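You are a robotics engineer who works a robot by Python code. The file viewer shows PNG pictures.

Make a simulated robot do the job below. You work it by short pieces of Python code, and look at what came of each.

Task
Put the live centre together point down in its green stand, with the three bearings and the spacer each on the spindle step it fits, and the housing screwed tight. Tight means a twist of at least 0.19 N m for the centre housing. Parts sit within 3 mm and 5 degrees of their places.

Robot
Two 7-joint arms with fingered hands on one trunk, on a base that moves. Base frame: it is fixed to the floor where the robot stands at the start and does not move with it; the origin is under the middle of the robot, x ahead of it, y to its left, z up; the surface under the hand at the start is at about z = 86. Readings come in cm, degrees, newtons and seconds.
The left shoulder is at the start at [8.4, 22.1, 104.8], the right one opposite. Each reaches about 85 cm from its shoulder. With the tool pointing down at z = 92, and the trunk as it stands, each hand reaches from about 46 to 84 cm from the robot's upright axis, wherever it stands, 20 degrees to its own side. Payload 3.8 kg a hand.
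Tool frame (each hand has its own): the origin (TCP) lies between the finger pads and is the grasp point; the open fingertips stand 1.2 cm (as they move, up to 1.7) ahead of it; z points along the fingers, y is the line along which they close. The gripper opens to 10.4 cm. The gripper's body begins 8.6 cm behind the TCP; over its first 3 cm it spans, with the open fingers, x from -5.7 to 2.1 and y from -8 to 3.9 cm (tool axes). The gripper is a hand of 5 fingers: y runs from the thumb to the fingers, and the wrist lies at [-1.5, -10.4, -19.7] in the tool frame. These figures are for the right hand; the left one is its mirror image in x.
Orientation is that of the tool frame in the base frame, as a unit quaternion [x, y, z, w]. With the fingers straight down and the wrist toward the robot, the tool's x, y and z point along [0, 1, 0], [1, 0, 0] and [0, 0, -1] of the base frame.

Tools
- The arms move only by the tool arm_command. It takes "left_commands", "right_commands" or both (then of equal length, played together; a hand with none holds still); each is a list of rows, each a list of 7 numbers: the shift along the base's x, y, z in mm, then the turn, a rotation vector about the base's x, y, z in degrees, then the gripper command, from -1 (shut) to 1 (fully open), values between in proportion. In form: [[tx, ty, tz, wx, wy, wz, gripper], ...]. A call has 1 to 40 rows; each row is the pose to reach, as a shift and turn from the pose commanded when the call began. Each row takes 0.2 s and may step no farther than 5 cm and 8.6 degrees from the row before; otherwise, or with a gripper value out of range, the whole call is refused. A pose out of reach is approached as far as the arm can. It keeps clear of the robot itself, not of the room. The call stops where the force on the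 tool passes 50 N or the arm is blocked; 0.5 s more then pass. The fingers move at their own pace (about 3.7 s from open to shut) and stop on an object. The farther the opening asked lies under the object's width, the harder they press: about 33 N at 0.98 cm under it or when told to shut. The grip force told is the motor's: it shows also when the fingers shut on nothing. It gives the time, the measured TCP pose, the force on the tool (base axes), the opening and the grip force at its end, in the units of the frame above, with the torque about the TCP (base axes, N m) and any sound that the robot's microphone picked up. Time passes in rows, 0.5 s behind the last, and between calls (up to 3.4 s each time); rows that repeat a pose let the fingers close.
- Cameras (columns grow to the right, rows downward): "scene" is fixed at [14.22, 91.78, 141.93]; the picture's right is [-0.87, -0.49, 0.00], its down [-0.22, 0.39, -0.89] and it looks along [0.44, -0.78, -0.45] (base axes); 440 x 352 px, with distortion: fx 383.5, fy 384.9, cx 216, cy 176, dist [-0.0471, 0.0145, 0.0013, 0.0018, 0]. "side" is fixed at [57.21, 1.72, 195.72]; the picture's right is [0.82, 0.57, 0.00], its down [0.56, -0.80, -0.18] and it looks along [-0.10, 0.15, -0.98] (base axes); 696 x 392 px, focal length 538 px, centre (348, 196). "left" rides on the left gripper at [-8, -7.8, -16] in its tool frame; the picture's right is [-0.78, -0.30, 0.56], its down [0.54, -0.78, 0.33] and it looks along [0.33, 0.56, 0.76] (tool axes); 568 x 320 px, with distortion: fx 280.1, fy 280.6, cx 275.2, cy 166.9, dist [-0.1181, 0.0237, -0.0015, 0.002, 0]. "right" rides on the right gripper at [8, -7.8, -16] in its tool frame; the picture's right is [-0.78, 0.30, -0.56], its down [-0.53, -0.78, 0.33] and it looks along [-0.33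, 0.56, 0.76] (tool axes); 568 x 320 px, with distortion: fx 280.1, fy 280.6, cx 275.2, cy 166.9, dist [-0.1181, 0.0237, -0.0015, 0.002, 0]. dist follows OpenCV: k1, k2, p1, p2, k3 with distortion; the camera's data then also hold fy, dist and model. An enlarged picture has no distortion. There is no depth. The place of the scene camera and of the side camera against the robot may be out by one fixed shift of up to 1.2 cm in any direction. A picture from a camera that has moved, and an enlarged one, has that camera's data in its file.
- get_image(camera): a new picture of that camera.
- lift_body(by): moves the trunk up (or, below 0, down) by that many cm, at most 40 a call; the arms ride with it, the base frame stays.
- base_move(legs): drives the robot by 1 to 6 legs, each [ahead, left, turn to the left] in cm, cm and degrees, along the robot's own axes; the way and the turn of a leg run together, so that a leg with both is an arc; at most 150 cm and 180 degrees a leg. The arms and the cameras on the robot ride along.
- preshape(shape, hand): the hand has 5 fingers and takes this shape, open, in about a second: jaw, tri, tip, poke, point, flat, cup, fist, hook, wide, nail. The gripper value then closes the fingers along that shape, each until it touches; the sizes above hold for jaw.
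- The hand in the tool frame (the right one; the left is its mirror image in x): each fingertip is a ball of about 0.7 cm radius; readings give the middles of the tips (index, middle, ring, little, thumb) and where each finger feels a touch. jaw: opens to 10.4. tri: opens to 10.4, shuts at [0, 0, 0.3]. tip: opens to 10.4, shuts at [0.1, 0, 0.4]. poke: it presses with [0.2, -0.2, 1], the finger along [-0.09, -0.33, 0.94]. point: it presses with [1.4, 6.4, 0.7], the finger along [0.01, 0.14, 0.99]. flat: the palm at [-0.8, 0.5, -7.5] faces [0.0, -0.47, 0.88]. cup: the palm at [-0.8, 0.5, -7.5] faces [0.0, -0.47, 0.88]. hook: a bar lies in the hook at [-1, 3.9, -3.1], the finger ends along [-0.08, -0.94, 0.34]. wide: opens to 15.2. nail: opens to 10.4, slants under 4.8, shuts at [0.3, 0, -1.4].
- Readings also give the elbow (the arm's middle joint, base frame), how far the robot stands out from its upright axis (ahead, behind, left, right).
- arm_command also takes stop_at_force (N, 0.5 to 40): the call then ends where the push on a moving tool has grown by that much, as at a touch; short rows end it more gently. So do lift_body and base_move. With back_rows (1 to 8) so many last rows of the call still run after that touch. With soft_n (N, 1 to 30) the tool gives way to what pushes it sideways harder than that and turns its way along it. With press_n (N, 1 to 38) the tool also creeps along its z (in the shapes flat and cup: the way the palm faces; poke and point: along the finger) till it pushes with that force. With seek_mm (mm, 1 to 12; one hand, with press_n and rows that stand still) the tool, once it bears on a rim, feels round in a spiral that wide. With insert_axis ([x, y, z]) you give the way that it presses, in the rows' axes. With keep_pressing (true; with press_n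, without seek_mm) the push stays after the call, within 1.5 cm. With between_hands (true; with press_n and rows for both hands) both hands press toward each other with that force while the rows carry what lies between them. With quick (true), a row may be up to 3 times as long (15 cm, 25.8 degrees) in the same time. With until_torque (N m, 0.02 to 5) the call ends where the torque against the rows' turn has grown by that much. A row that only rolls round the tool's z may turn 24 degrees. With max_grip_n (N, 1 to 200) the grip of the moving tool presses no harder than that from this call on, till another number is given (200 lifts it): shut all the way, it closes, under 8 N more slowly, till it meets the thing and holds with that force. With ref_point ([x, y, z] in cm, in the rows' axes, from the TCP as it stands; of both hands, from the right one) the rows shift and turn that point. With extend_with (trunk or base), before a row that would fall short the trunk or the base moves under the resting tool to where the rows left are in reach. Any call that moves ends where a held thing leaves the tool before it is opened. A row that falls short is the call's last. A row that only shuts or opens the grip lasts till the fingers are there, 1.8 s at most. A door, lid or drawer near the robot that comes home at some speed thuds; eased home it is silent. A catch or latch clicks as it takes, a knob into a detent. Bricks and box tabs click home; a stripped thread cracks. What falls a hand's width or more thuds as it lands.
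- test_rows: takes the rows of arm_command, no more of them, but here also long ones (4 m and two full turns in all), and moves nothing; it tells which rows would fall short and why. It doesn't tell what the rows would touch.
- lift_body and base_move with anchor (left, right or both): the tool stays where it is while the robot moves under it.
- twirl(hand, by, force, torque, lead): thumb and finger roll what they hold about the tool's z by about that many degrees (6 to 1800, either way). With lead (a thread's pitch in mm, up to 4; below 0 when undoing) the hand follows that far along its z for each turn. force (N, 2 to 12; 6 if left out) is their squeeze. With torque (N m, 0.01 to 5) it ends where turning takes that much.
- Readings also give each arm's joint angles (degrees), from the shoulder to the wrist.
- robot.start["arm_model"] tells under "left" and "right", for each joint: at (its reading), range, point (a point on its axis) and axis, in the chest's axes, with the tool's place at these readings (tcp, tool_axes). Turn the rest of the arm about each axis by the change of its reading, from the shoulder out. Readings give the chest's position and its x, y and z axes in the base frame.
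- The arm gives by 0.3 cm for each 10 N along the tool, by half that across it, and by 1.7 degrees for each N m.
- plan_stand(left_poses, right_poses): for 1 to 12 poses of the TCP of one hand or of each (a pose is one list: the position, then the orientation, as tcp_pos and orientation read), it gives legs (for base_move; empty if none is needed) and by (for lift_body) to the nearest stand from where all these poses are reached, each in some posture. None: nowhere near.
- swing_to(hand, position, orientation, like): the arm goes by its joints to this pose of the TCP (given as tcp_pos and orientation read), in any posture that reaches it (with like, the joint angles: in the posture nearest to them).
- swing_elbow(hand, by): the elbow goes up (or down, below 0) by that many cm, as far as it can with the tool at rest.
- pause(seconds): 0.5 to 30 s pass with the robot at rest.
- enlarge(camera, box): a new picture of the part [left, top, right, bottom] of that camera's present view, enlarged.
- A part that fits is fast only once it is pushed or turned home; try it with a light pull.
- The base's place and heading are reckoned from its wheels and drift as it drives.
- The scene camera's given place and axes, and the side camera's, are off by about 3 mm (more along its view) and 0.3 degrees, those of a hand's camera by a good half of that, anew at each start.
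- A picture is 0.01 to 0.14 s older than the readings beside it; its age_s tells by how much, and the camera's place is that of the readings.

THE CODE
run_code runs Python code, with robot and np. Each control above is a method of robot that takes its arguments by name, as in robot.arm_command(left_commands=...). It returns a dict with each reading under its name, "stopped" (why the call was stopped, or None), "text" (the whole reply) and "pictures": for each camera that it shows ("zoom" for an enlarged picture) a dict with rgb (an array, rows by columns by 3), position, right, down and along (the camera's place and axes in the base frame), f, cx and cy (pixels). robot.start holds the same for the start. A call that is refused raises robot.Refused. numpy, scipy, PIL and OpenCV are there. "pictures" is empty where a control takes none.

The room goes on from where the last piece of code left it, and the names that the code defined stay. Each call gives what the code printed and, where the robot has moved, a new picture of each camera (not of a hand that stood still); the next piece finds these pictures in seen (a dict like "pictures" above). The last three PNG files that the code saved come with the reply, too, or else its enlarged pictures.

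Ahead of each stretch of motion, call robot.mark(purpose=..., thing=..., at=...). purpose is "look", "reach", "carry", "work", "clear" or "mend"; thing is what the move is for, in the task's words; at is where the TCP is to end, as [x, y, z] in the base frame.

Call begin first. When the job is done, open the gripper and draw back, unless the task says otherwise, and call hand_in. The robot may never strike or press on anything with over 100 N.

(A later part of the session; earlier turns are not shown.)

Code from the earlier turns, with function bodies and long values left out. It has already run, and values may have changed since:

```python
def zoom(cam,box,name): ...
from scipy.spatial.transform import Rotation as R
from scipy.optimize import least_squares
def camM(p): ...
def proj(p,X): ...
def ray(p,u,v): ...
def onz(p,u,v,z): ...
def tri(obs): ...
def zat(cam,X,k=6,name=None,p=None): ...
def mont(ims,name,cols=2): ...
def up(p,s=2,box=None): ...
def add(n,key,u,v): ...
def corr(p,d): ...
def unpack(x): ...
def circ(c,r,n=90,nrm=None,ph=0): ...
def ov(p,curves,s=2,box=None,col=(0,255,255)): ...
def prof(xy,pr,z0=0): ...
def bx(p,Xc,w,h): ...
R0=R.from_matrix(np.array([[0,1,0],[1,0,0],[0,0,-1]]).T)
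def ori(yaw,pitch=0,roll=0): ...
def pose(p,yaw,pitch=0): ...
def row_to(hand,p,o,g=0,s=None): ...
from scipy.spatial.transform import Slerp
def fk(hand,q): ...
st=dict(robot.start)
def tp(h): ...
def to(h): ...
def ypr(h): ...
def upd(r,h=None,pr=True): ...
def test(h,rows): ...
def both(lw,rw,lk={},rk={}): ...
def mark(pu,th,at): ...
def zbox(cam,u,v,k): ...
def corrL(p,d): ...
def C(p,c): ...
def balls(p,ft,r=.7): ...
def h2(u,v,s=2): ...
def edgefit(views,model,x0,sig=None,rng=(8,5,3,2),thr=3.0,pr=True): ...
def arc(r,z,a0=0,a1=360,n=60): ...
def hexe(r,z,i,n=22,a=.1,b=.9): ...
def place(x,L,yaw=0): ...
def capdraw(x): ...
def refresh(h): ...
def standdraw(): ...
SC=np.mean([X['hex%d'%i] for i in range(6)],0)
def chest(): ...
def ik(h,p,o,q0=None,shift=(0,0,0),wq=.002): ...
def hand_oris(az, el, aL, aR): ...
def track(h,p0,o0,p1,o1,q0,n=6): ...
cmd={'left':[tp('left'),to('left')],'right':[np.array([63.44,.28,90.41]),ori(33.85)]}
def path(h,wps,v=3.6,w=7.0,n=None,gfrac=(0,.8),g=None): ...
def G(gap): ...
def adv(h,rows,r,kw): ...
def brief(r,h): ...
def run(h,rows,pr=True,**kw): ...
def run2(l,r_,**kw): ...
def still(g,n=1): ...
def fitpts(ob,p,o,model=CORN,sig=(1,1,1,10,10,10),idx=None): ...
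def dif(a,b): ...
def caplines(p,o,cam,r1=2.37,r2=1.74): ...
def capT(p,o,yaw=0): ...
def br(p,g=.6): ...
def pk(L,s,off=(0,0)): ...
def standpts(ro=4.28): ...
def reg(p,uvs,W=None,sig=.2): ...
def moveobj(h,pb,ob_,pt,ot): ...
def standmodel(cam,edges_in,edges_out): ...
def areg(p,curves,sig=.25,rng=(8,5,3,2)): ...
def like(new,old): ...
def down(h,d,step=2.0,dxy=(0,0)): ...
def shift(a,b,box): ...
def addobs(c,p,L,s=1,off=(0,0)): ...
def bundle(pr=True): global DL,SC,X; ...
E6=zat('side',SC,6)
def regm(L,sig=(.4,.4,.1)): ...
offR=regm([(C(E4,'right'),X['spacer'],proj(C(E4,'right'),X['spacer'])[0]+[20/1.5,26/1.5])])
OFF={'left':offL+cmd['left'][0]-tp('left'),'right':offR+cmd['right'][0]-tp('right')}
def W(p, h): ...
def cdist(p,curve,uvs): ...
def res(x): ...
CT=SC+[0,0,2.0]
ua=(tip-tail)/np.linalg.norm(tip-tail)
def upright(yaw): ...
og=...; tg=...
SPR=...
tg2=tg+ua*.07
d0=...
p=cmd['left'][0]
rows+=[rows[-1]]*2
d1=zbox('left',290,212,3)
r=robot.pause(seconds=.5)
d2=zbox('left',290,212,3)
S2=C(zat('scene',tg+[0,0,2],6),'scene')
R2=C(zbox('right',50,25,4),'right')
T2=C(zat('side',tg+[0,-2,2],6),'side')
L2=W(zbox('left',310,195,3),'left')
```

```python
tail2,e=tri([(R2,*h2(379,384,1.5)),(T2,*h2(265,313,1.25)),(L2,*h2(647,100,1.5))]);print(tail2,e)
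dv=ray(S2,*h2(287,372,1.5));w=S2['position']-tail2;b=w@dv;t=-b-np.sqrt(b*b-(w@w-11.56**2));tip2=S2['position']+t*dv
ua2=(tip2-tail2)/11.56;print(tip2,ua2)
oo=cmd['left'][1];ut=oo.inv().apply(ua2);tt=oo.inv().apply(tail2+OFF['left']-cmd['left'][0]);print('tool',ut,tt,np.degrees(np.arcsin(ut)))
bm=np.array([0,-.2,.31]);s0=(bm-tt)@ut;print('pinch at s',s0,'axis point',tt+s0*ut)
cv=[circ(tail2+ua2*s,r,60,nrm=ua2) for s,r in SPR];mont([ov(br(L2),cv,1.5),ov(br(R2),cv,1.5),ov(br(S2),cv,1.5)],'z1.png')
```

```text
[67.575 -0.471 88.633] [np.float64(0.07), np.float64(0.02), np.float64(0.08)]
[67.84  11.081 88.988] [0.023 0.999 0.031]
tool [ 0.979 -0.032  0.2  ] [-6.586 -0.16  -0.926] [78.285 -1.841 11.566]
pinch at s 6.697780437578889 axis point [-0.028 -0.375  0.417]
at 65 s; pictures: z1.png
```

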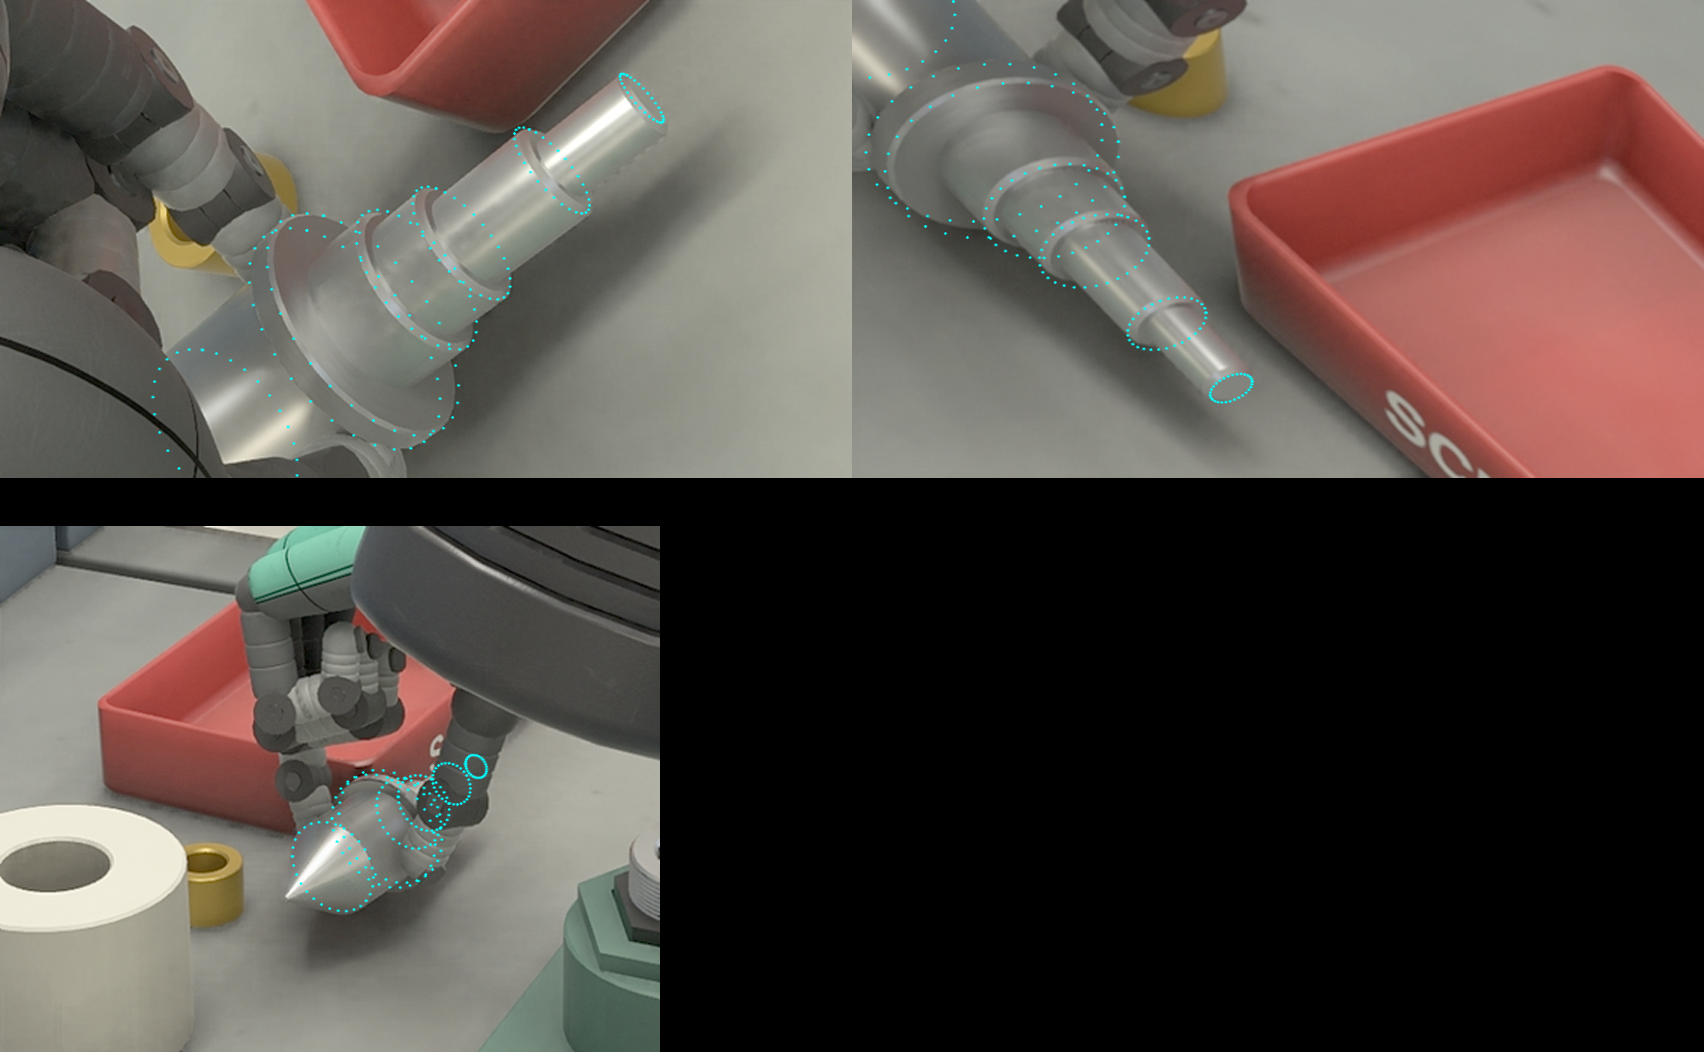

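```python
def ontool(p,u,v,xx):
    d=oo.inv().apply(ray(p,u,v));c=oo.inv().apply(p['position']+OFF['left']-cmd['left'][0]);return c+d*(xx-c[0])/d[0]
J=[ontool(S2,*h2(274,188,1.5),5.1),ontool(S2,*h2(340,164,1.5),4.8),ontool(S2,*h2(272,207,1.5),3.3),ontool(S2,*h2(352,195,1.5),3.2)]
for j in J:
    w=j-(tt+s0*ut);print(j,'below pinch',w@ut,'radial',np.linalg.norm(w-(w@ut)*ut)-.8)
def upright(yaw):
    b=R.from_euler('z',yaw,degrees=True)*R.from_euler('x',-78.4,degrees=True)*R0;a=b.apply(ut);return R.from_rotvec(np.cross(a,[0,0,-1]))*b
ou=upright(-28);tipt=tt+11.56*ut
p1=CT+OFF['left']+[0,0,.5]-ou.apply(tipt);p=cmd['left'][0];m=Slerp([0,1],R.concatenate([oo,ou]))
rows=path('left',[(p+[-2,.3,3.2],m(.13)),((62.5,7.5,97.3),m(.6)),(p1+[3,-.2,.5],m(.92)),(p1,ou)],v=1.6,w=4.6)
print(p1)
if test('left',rows+[(np.array(rows[-1])-[0,0,46,0,0,0,0]).tolist()]):
    mark('carry','spindle',p1-[0,0,4.5])
    r=run('left',rows);refresh('left')
    d3=zbox('left',290,212,3);print(shift(d2,d3,(400,10,515,100)))
    top=CT+[0,0,12.06]
    cv=[circ(top-[0,0,s],r) for s,r in SPR]+[circ(CT,1.74),circ(CT,2.37),circ(SC,4.26,6,ph=7.1),(CT+[0,0,.5])[None]]
    L3=W(zbox('left',290,212,2.2),'left');S3=C(zat('scene',CT+[0,0,5],5),'scene');T3=C(zat('side',CT+[0,0,3],6),'side')
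    mont([ov(br(L3),cv,2.5)],'z1.png',1);mont([ov(br(S3),cv,2),ov(br(T3),cv,2.5,[180,30,520,360])],'z2.png')
```

```text
[ 5.1    0.459 -4.461] below pinch 4.016039436053211 radial 5.086362263207779
[ 4.8   -1.672 -5.696] below pinch 3.5431909818910214 radial 6.2565270104452315
[ 3.3    1.663 -3.26 ] below pinch 2.4557027335086126 radial 3.9656246767440804
[ 3.2   -1.216 -4.337] below pinch 2.2342331690727377 radial 4.560247752768083
[54.861  8.637 98.555]
24 left hand would fall short: row 22, 23, 24 (row 22: joint 1, 5 at its end (1 is at the shoulder); short by 1.0 cm and 4.0 degrees; another posture of the arm reaches the last pose; with extend_with the robot looks for a place from which the rows are in reach)
at 65 s; pictures: scene, side
```

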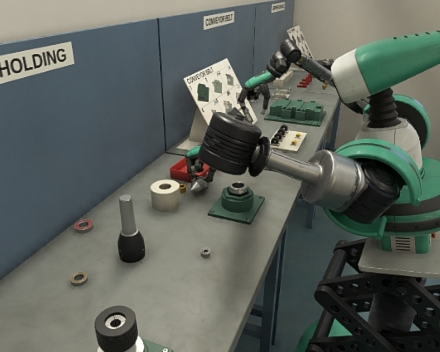

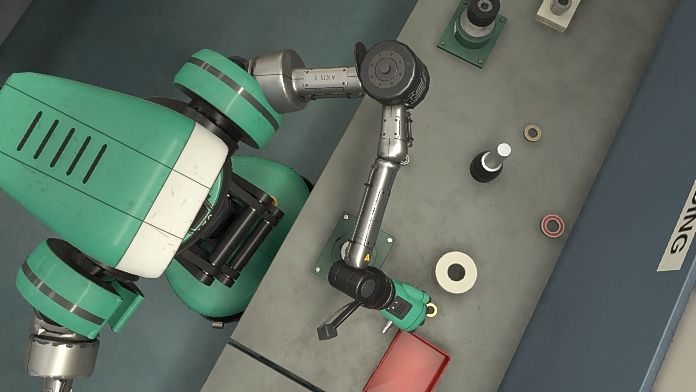

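```python
def sprows(y):
    ou=upright(y);p1=CT+OFF['left']+[0,0,.5]-ou.apply(tipt);p=cmd['left'][0];m=Slerp([0,1],R.concatenate([oo,ou]))
    return path('left',[(p+[-2,.3,3.2],m(.13)),((62.5,7.5,97.3),m(.6)),(p1+[3,-.2,.5],m(.92)),(p1,ou)],v=1.6,w=4.6),p1,ou
for y in(40,30,20,10,0,-10,-15,-20,-40,-55):
    rows,p1,ou=sprows(y);q=st['left_joint angles'];Q=[]
    for rw in rows[2::3]+[(np.array(rows[-1])-[0,0,46,0,0,0,0]).tolist()]:
        q,e,pts=ik('left',cmd['left'][0]+np.array(rw[:3])/10,R.from_rotvec(rw[3:6],degrees=True)*oo,q)
    print(y,q.round(),round(e,2),pts[3].round(),pts[5].round(),end=' ');test('left',rows+[(np.array(rows[-1])-[0,0,k,0,0,0,0]).tolist() for k in(12,24,36,48)])
```

```text
40 [-17.  13.  -4. 143.  15. -20.  77.] 9.38 [ 9. 25. 79.] [40. 18. 87.] 28 left hand would fall short: row 14, 15, 16, 17, 18, 19, 20, 21, 22, 23, 24, 25, 26, 27, 28 (row 14: joint 4 at its end (1 is at the shoulder); short by 0.4 cm and 2.0 degrees; the last pose is in reach with the trunk moved by 10.0 cm; with extend_with the robot looks for a place from which the rows are in reach)
30 [-14.  34.   7. 143.  45. -22.  73.] 7.69 [12. 36. 82.] [42. 24. 90.] 28 left hand would fall short: row 15, 16, 17, 18, 19, 20, 21, 22, 23, 24, 25, 26, 27, 28 (row 15: joint 4 at its end (1 is at the shoulder); short by 0.4 cm and 2.0 degrees; the last pose is in reach with the trunk moved by 10.0 cm; with extend_with the robot looks for a place from which the rows are in reach)
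20 [-23.  62.  17. 143.  48.  -9.  92.] 5.23 [16. 45. 93.] [43. 27. 93.] 27 left hand would fall short: row 16, 17, 18, 19, 20, 21, 22, 23, 24, 25, 26, 27 (row 16: joint 4 at its end (1 is at the shoulder); short by 0.4 cm and 2.0 degrees; the last pose is in reach with the trunk moved by 10.0 cm; with extend_with the robot looks for a place from which the rows are in reach)
10 [-58.  78.  51. 143.  58.   3.  93.] 2.45 [ 18.  48. 102.] [43. 28. 95.] 27 left hand would fall short: row 19, 20, 21, 22, 23, 24, 25, 26, 27 (row 19: joint 4 at its end (1 is at the shoulder); short by 0.6 cm and 2.0 degrees; the last pose is in reach with the trunk moved by 5.0 cm; with extend_with the robot looks for a place from which the rows are in reach)
0 [-33.  70.  33. 142. 127. -15.  21.] 0.0 [17. 47. 97.] [44. 28. 96.] 27 every row is in reach
-10 [-24.  77.  25. 134. 150. -25.   1.] 0.0 [20. 48. 99.] [48. 30. 96.] 27 every row is in reach
-15 [-10.  77.  13. 130. 151. -31.   1.] 0.0 [22. 48. 98.] [50. 30. 96.] 27 every row is in reach
-20 [  5.  76.  -0. 126. 149. -38.   2.] 0.01 [23. 47. 97.] [52. 31. 96.] 27 left hand would fall short: row 23 (row 23: joint 1, 5 at its end (1 is at the shoulder); short by 0.5 cm and 3.0 degrees; another posture of the arm reaches the last pose; with extend_with the robot looks for a place from which the rows are in reach)
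-40 [-65. 100.  72. 117. 163. -52.  -7.] 4.95 [ 30.  47. 105.] [ 57.  30. 100.] 28 left hand would fall short: row 22, 23, 24, 25, 26, 27, 28 (row 22: joint 1, 5 at its end (1 is at the shoulder); short by 1.2 cm and 5.0 degrees; another posture of the arm reaches the last pose; with extend_with the robot looks for a place from which the rows are in reach)
-55 [-65. 110.  73. 107. 163. -66. -10.] 6.58 [ 34.  45. 106.] [ 62.  28. 101.] 29 left hand would fall short: row 22, 23, 24, 25, 26, 27, 28, 29 (row 22: joint 1, 5 at its end (1 is at the shoulder); short by 0.3 cm and 4.0 degrees; another posture of the arm reaches the last pose; with extend_with the robot looks for a place from which the rows are in reach)
at 65 s; pictures: scene, side
```

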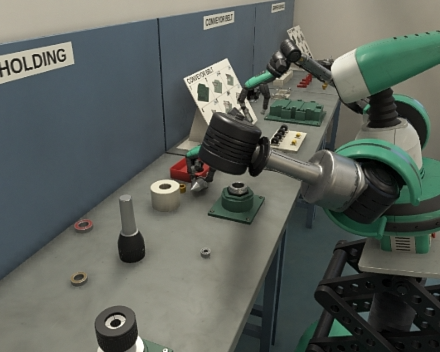

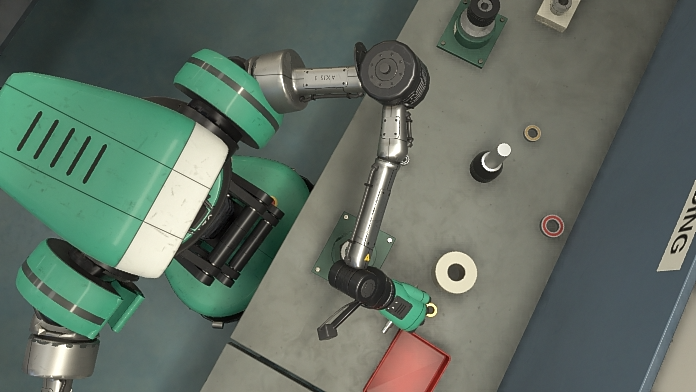

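```python
rows,p1,ou=sprows(-10)
mark('carry','spindle',p1-[0,0,4.5])
r=run('left',rows);refresh('left')
d3=zbox('left',290,212,3);print(shift(d2,d3,(400,10,515,100)))
top=CT+[0,0,12.06]
cv=[circ(top-[0,0,s],r) for s,r in SPR]+[circ(CT,1.74),circ(CT,2.37),circ(SC,4.26,6,ph=7.1),(CT+[0,0,.5])[None]]
L3=W(zbox('left',290,212,2.2),'left');S3=C(zat('scene',CT+[0,0,5],5),'scene');T3=C(zat('side',CT+[0,0,3],6),'side')
mont([ov(br(L3),cv,2.5)],'z1.png',1);mont([ov(br(S3),cv,2),ov(br(T3),cv,2.5,[180,30,520,360])],'z2.png')
```

```text
left t 69.7 ypr [ -9.699  -1.862 -78.61 ] cmd [54.777  8.789 98.555]
   tcp_pos [54.68, 8.82, 98.34]
   wrist_force [-0.6, -0.5, -3.5]
   ft_torque [0.02, 0.0, -0.03]
   finger_gap 2.43
   gripper_force 11.7
   fingertips [[0.01, 1.88, 0.33], [0.82, -0.32, -5.95], [2.46, -0.36, -6.55], [3.64, -0.64, -6.96], [0.09, -2.24, 0.31]]
   touch [[-0.02, 1.41, 0.36], None, None, None, [0.1, -1.6, 0.27]]
   joint angles [-42.4, 80.1, 50.6, 136.6, 154.1, -24.1, 6.7]
left now [54.798  8.933 98.48 ] [ -9.854  -1.848 -78.673] moved [0.118 0.113 0.14 ]
(np.float64(-3.8499999999999996), np.float64(8.350000000000001), np.float32(0.16535802))
at 70 s; pictures: scene, left, side, z1.png, z2.png
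```

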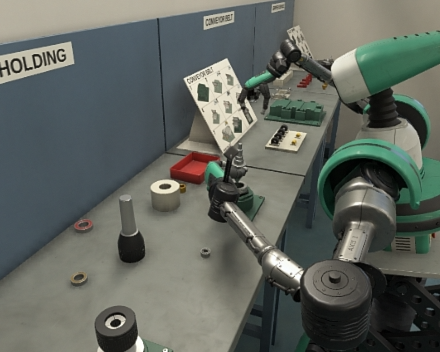

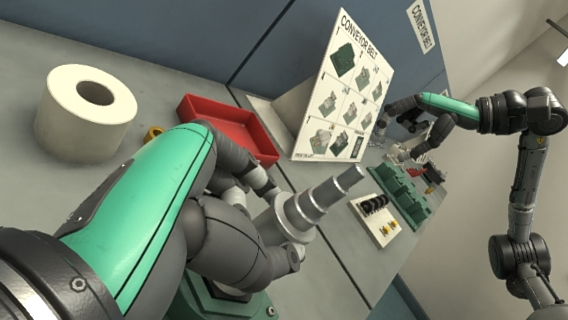

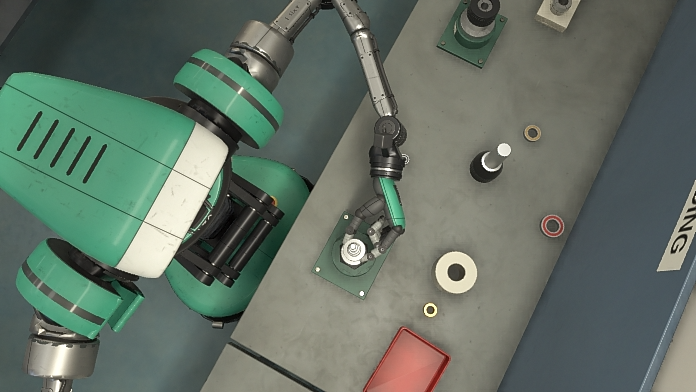

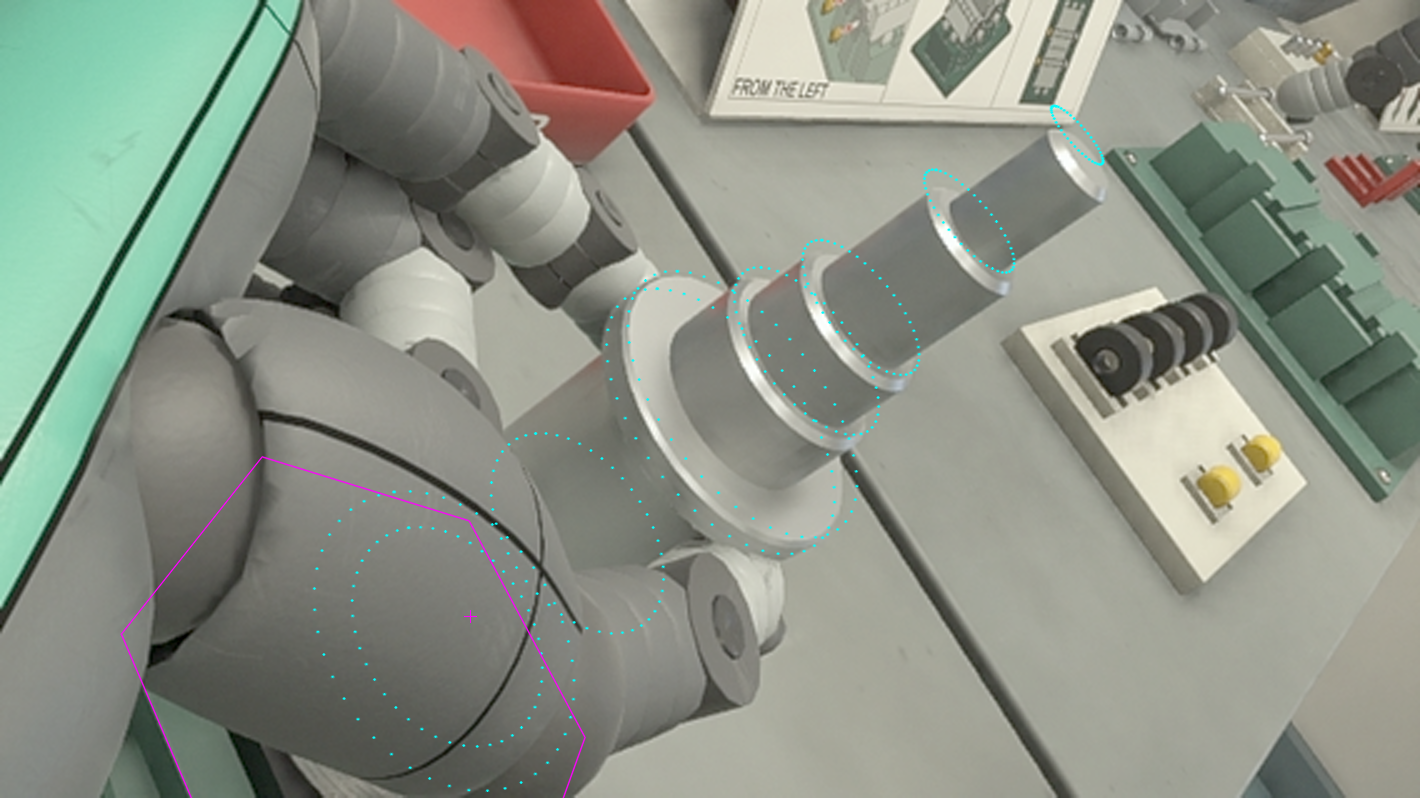

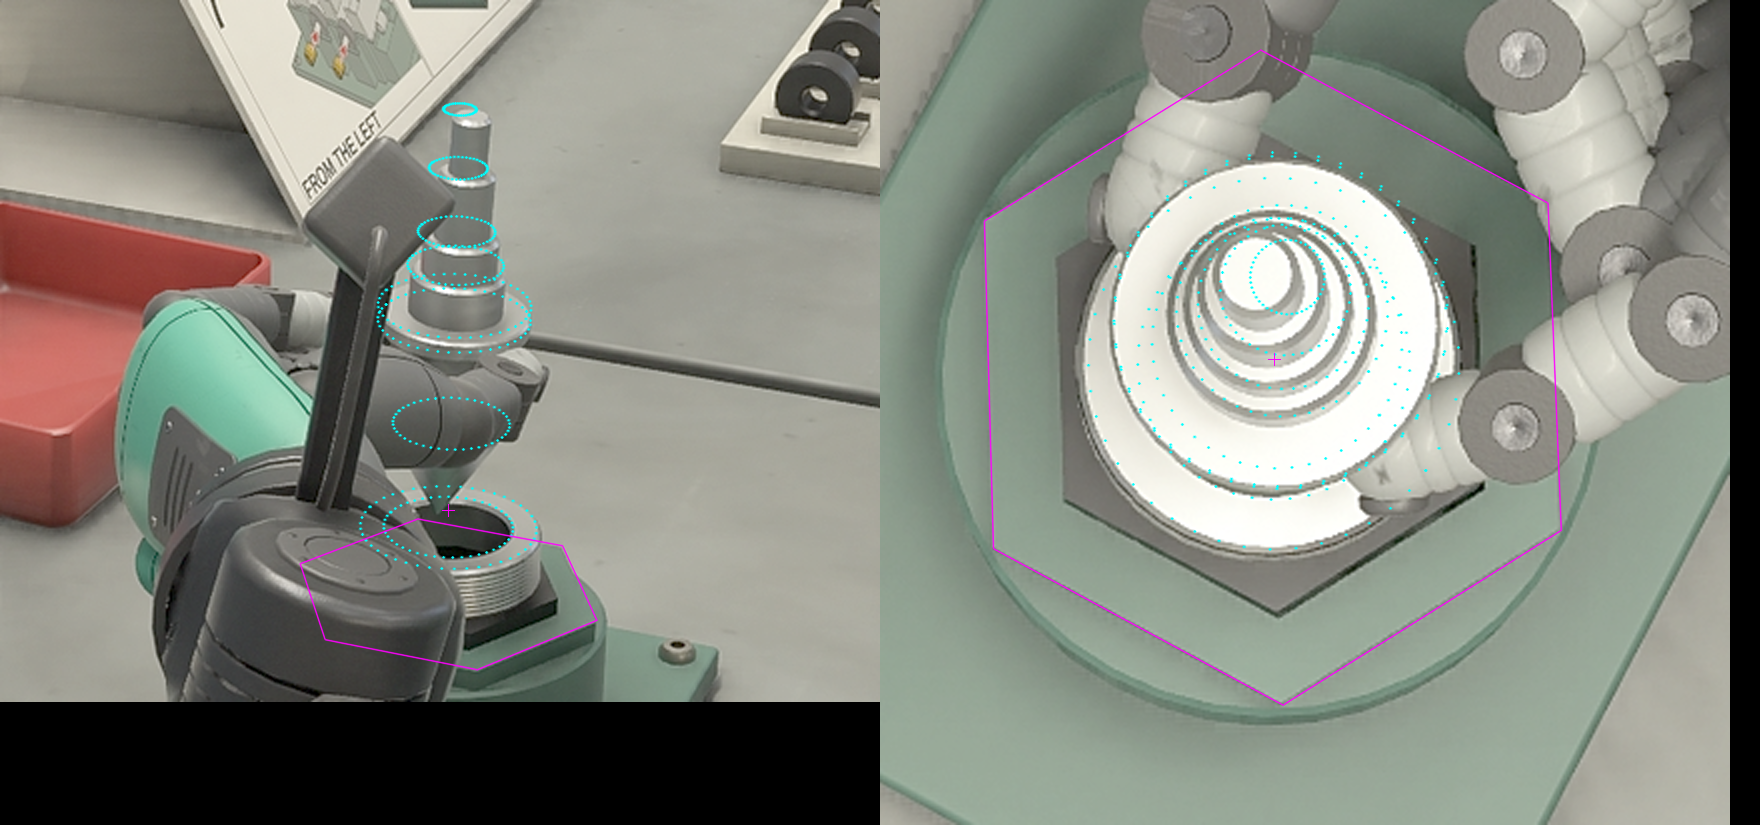

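```python
E6c=C(E6,'side')
xc=edgefit([E6c],lambda x,k:[(np.r_[x[:2],CT[2]]+arc(x[2],0),0),(np.r_[x[:2],CT[2]]+arc(x[3],0),0)],[CT[0],CT[1],2.37,1.76],rng=(4,3,2))
CT=np.r_[xc[:2],CT[2]];print('cap',CT)
def res(x):
    return np.r_[proj(T3,x[:3])[0]-pk([(376,272)],2.5,(180,30))[0],proj(S3,x[:3])[0]-h2(471,116),proj(T3,place(x,[[0,0,-5.5]]))[0]-pk([(396,326)],2.5,(180,30))[0],proj(S3,place(x,[[0,0,-11.56]]))[0]-h2(437,513)]
s_=least_squares(res,np.r_[top,0,0]);x=s_.x;print(x,s_.fun.round(1))
osn=R.from_rotvec([x[3],x[4],0],degrees=True)
pa,oa=moveobj('left',x[:3]+OFF['left'],osn,CT+OFF['left']+[0,0,9.35],R.identity());print(pa-cmd['left'][0])
rows=path('left',[(pa+[0,0,.8],oa),(pa,oa)],n=6)
if test('left',rows+[(np.array(rows[-1])-[0,0,18,0,0,0,0]).tolist()]):
    r=run('left',rows,stop_at_force=4)
    cv=[circ(CT+[0,0,9.35-s],r) for s,r in SPR[:5]]
    S3=C(zat('scene',CT+[0,0,5],5),'scene');T3=C(zat('side',CT+[0,0,3],6),'side');mont([ov(br(S3),cv,2),ov(T3,cv,2.5,[180,30,520,360],col=(255,0,0))],'z2.png')
```

```text
fit [54.272  8.575  2.371  1.735] n [60, 60] med 0.01
cap [54.272  8.575 93.085]
[ 53.968   8.425 104.944   0.58   -3.249] [ 0.4  0.2  0.8  0.3  0.  -0.2  0.  -0.3]
[-0.062  0.085 -2.546]
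7 every row is in reach
left t 71.4 ypr [ -9.877   0.944 -79.776] cmd [54.715  8.875 96.009]
   tcp_pos [54.68, 8.85, 95.97]
   wrist_force [-0.6, -1.7, -4.0]
   ft_torque [0.03, 0.0, 0.03]
   finger_gap 2.5
   gripper_force 12.8
   fingertips [[0.01, 1.88, 0.33], [0.82, -0.32, -5.95], [2.46, -0.36, -6.55], [3.64, -0.64, -6.96], [-0.08, -2.08, 0.34]]
   touch [[-0.01, 1.48, 0.4], None, None, None, [-0.14, -1.64, 0.29]]
   joint angles [-30.2, 78.2, 34.6, 135.3, 149.8, -25.4, 8.7]
at 71 s; pictures: scene, left, side, z2.png
```

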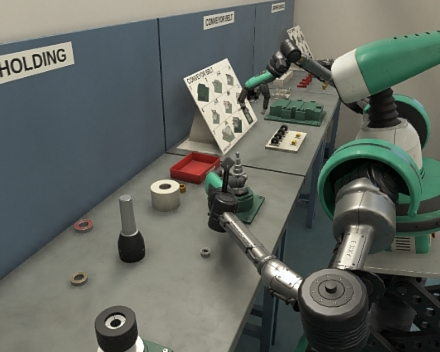

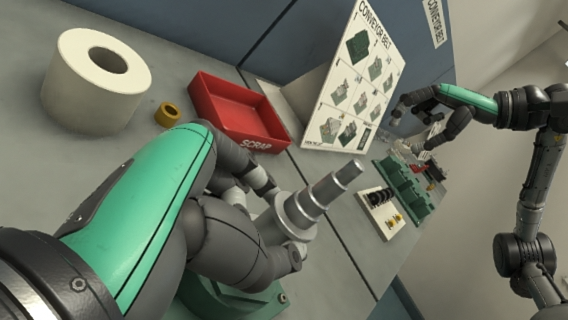

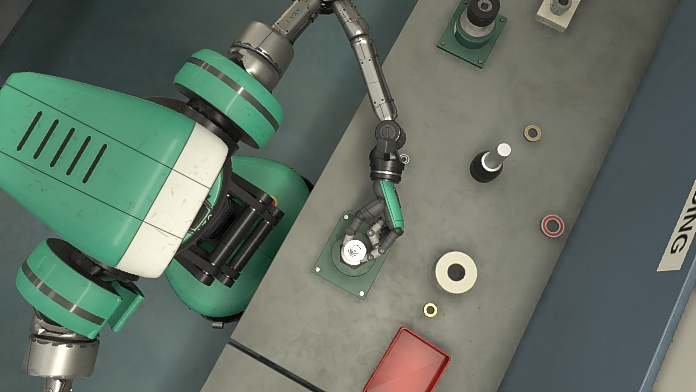

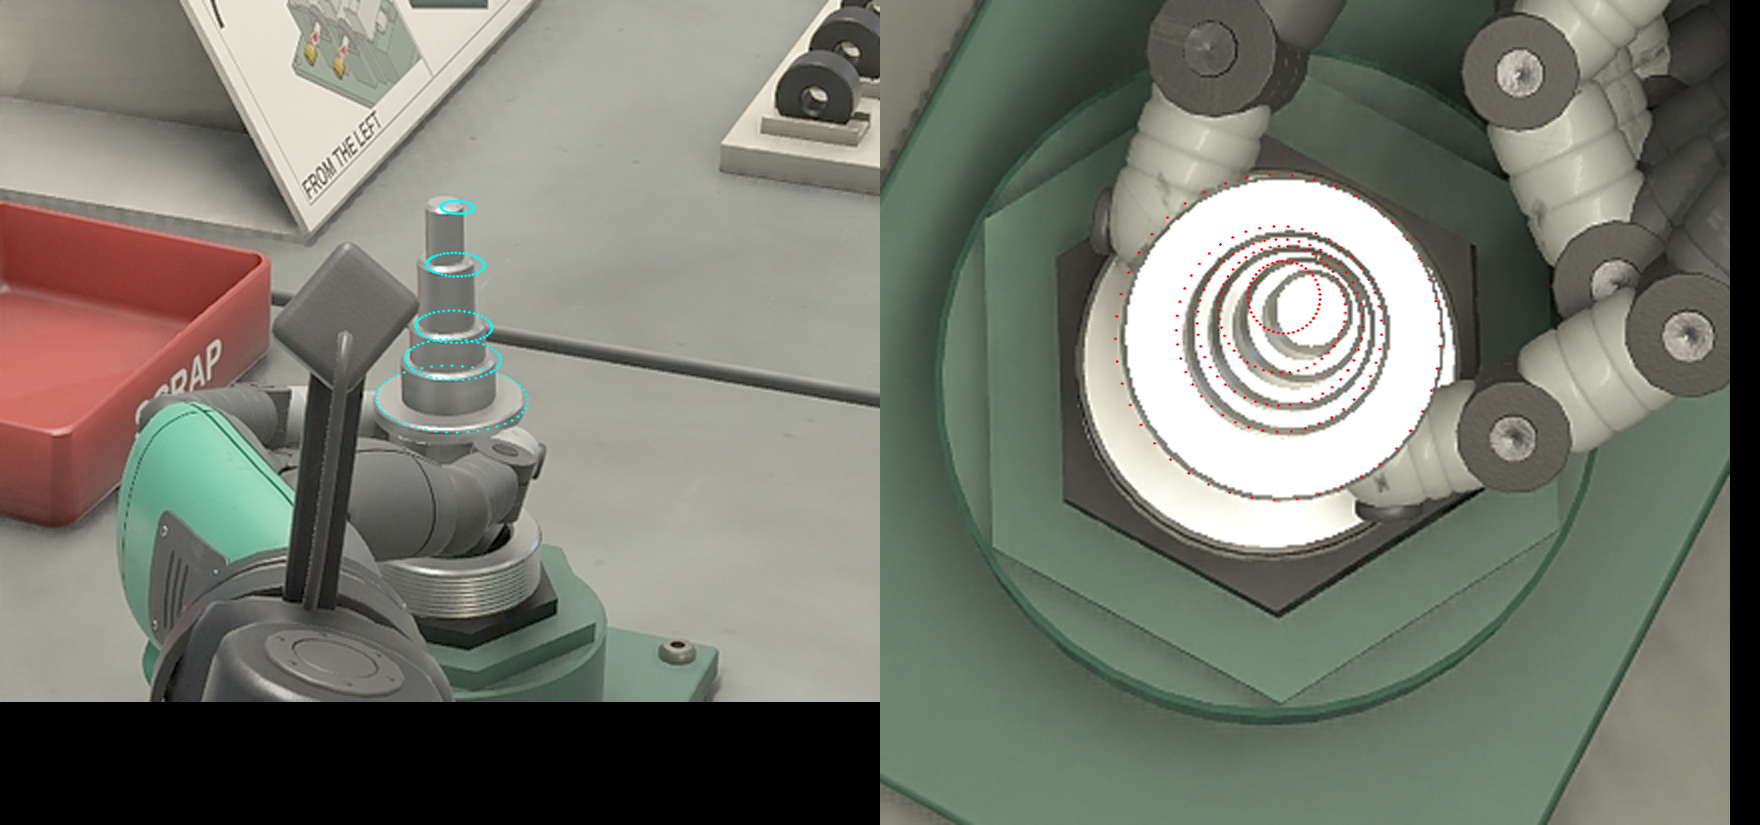

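```python
r=run('left',down('left',19,2.4),stop_at_force=4.5)
cv=[circ(CT+[0,0,7.45-s],r) for s,r in SPR[:5]]
S3=C(zat('scene',CT+[0,0,5],5),'scene');T3=C(zat('side',CT+[0,0,3],6),'side');mont([ov(br(S3),cv,2),ov(T3,cv,2.5,[180,30,520,360],col=(255,0,0))],'z2.png')
```

```text
left t 73.5 ypr [ -9.981   1.067 -79.788] cmd [54.715  8.875 94.109]
   tcp_pos [54.69, 8.98, 93.99]
   wrist_force [-0.6, -0.4, -5.4]
   ft_torque [0.01, 0.0, 0.0]
   finger_gap 2.41
   gripper_force 12.0
   fingertips [[0.01, 1.88, 0.33], [0.82, -0.32, -5.95], [2.46, -0.36, -6.55], [3.64, -0.64, -6.96], [0.14, -2.27, 0.3]]
   touch [[0.03, 1.44, 0.36], None, None, None, [-0.04, -1.64, 0.26]]
   joint angles [-19.7, 73.8, 22.2, 134.3, 142.1, -27.2, 11.5]
at 74 s; pictures: scene, left, side, z2.png
```

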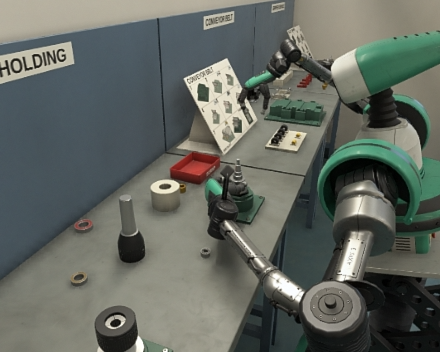

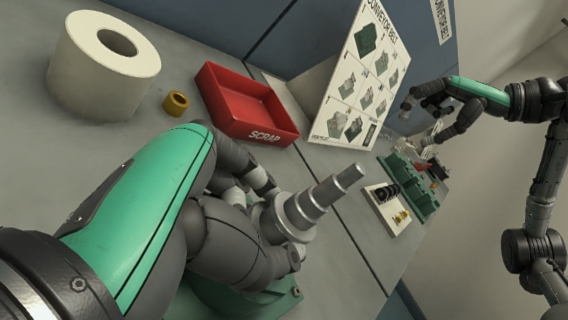

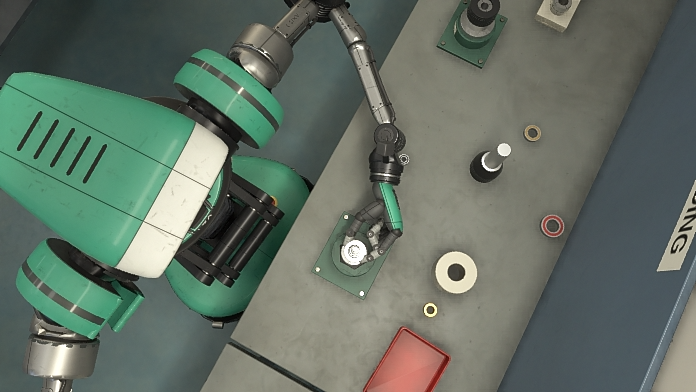

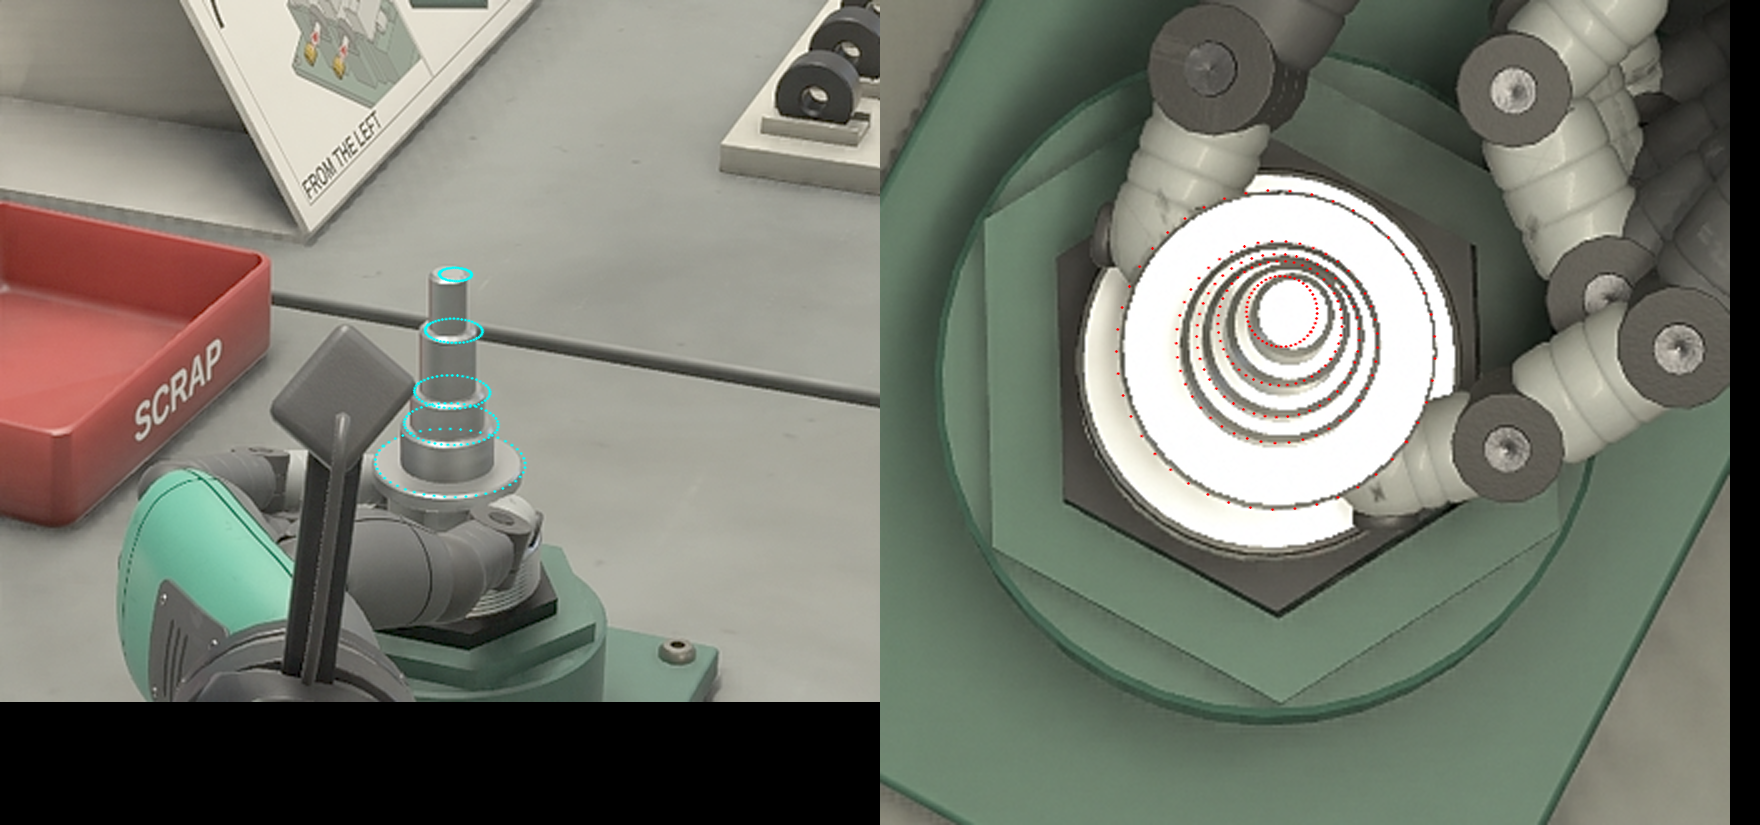

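```python
mark('clear','spindle',cmd['left'][0])
r=run('left',[[0,0,0,0,0,0,G(g)] for g in(3.1,3.5,3.9,4.4,5.4)])
cv=[circ(CT+[0,0,5.92-s],r) for s,r in SPR[:5]]
S3=C(zat('scene',CT+[0,0,5],5),'scene');T3=C(zat('side',CT+[0,0,3],6),'side');mont([ov(br(S3),cv,2),ov(T3,cv,2.5,[180,30,520,360],col=(255,0,0))],'z2.png')
T4=C(zat('side',CT+[1,4,2],4),'side')
# outline of the pinch in tool axes: grid in the plane x_tool=-0.8
po,oo=cmd['left'][0]-OFF['left'],cmd['left'][1]
grid=[po+oo.apply([[-.8,y,1],[-.8,y,-9]]) for y in range(-5,7)]+[po+oo.apply([[-.8,-5,z],[-.8,6,z]]) for z in range(-9,2)]
mont([ov(br(T4),grid,3,[150,20,550,380])],'z1.png',1)
```

```text
left t 75.6 ypr [ -9.925   1.115 -79.843] cmd [54.715  8.875 94.109]
   tcp_pos [54.69, 8.96, 93.94]
   wrist_force [0.6, -0.9, -1.3]
   mean force [0.19, 0.13, -1.28]
   ft_torque [0.02, 0.0, -0.01]
   finger_gap 5.34
   gripper_force 0.0
   fingertips [[-0.01, 3.4, 0.31], [0.85, -0.41, -4.81], [2.54, -0.63, -5.59], [3.55, -0.87, -6.33], [0.0, -3.53, 0.3]]
   joint angles [-19.4, 73.8, 21.8, 134.2, 142.2, -27.1, 11.3]
at 76 s; pictures: scene, left, side, z2.png, z1.png
```

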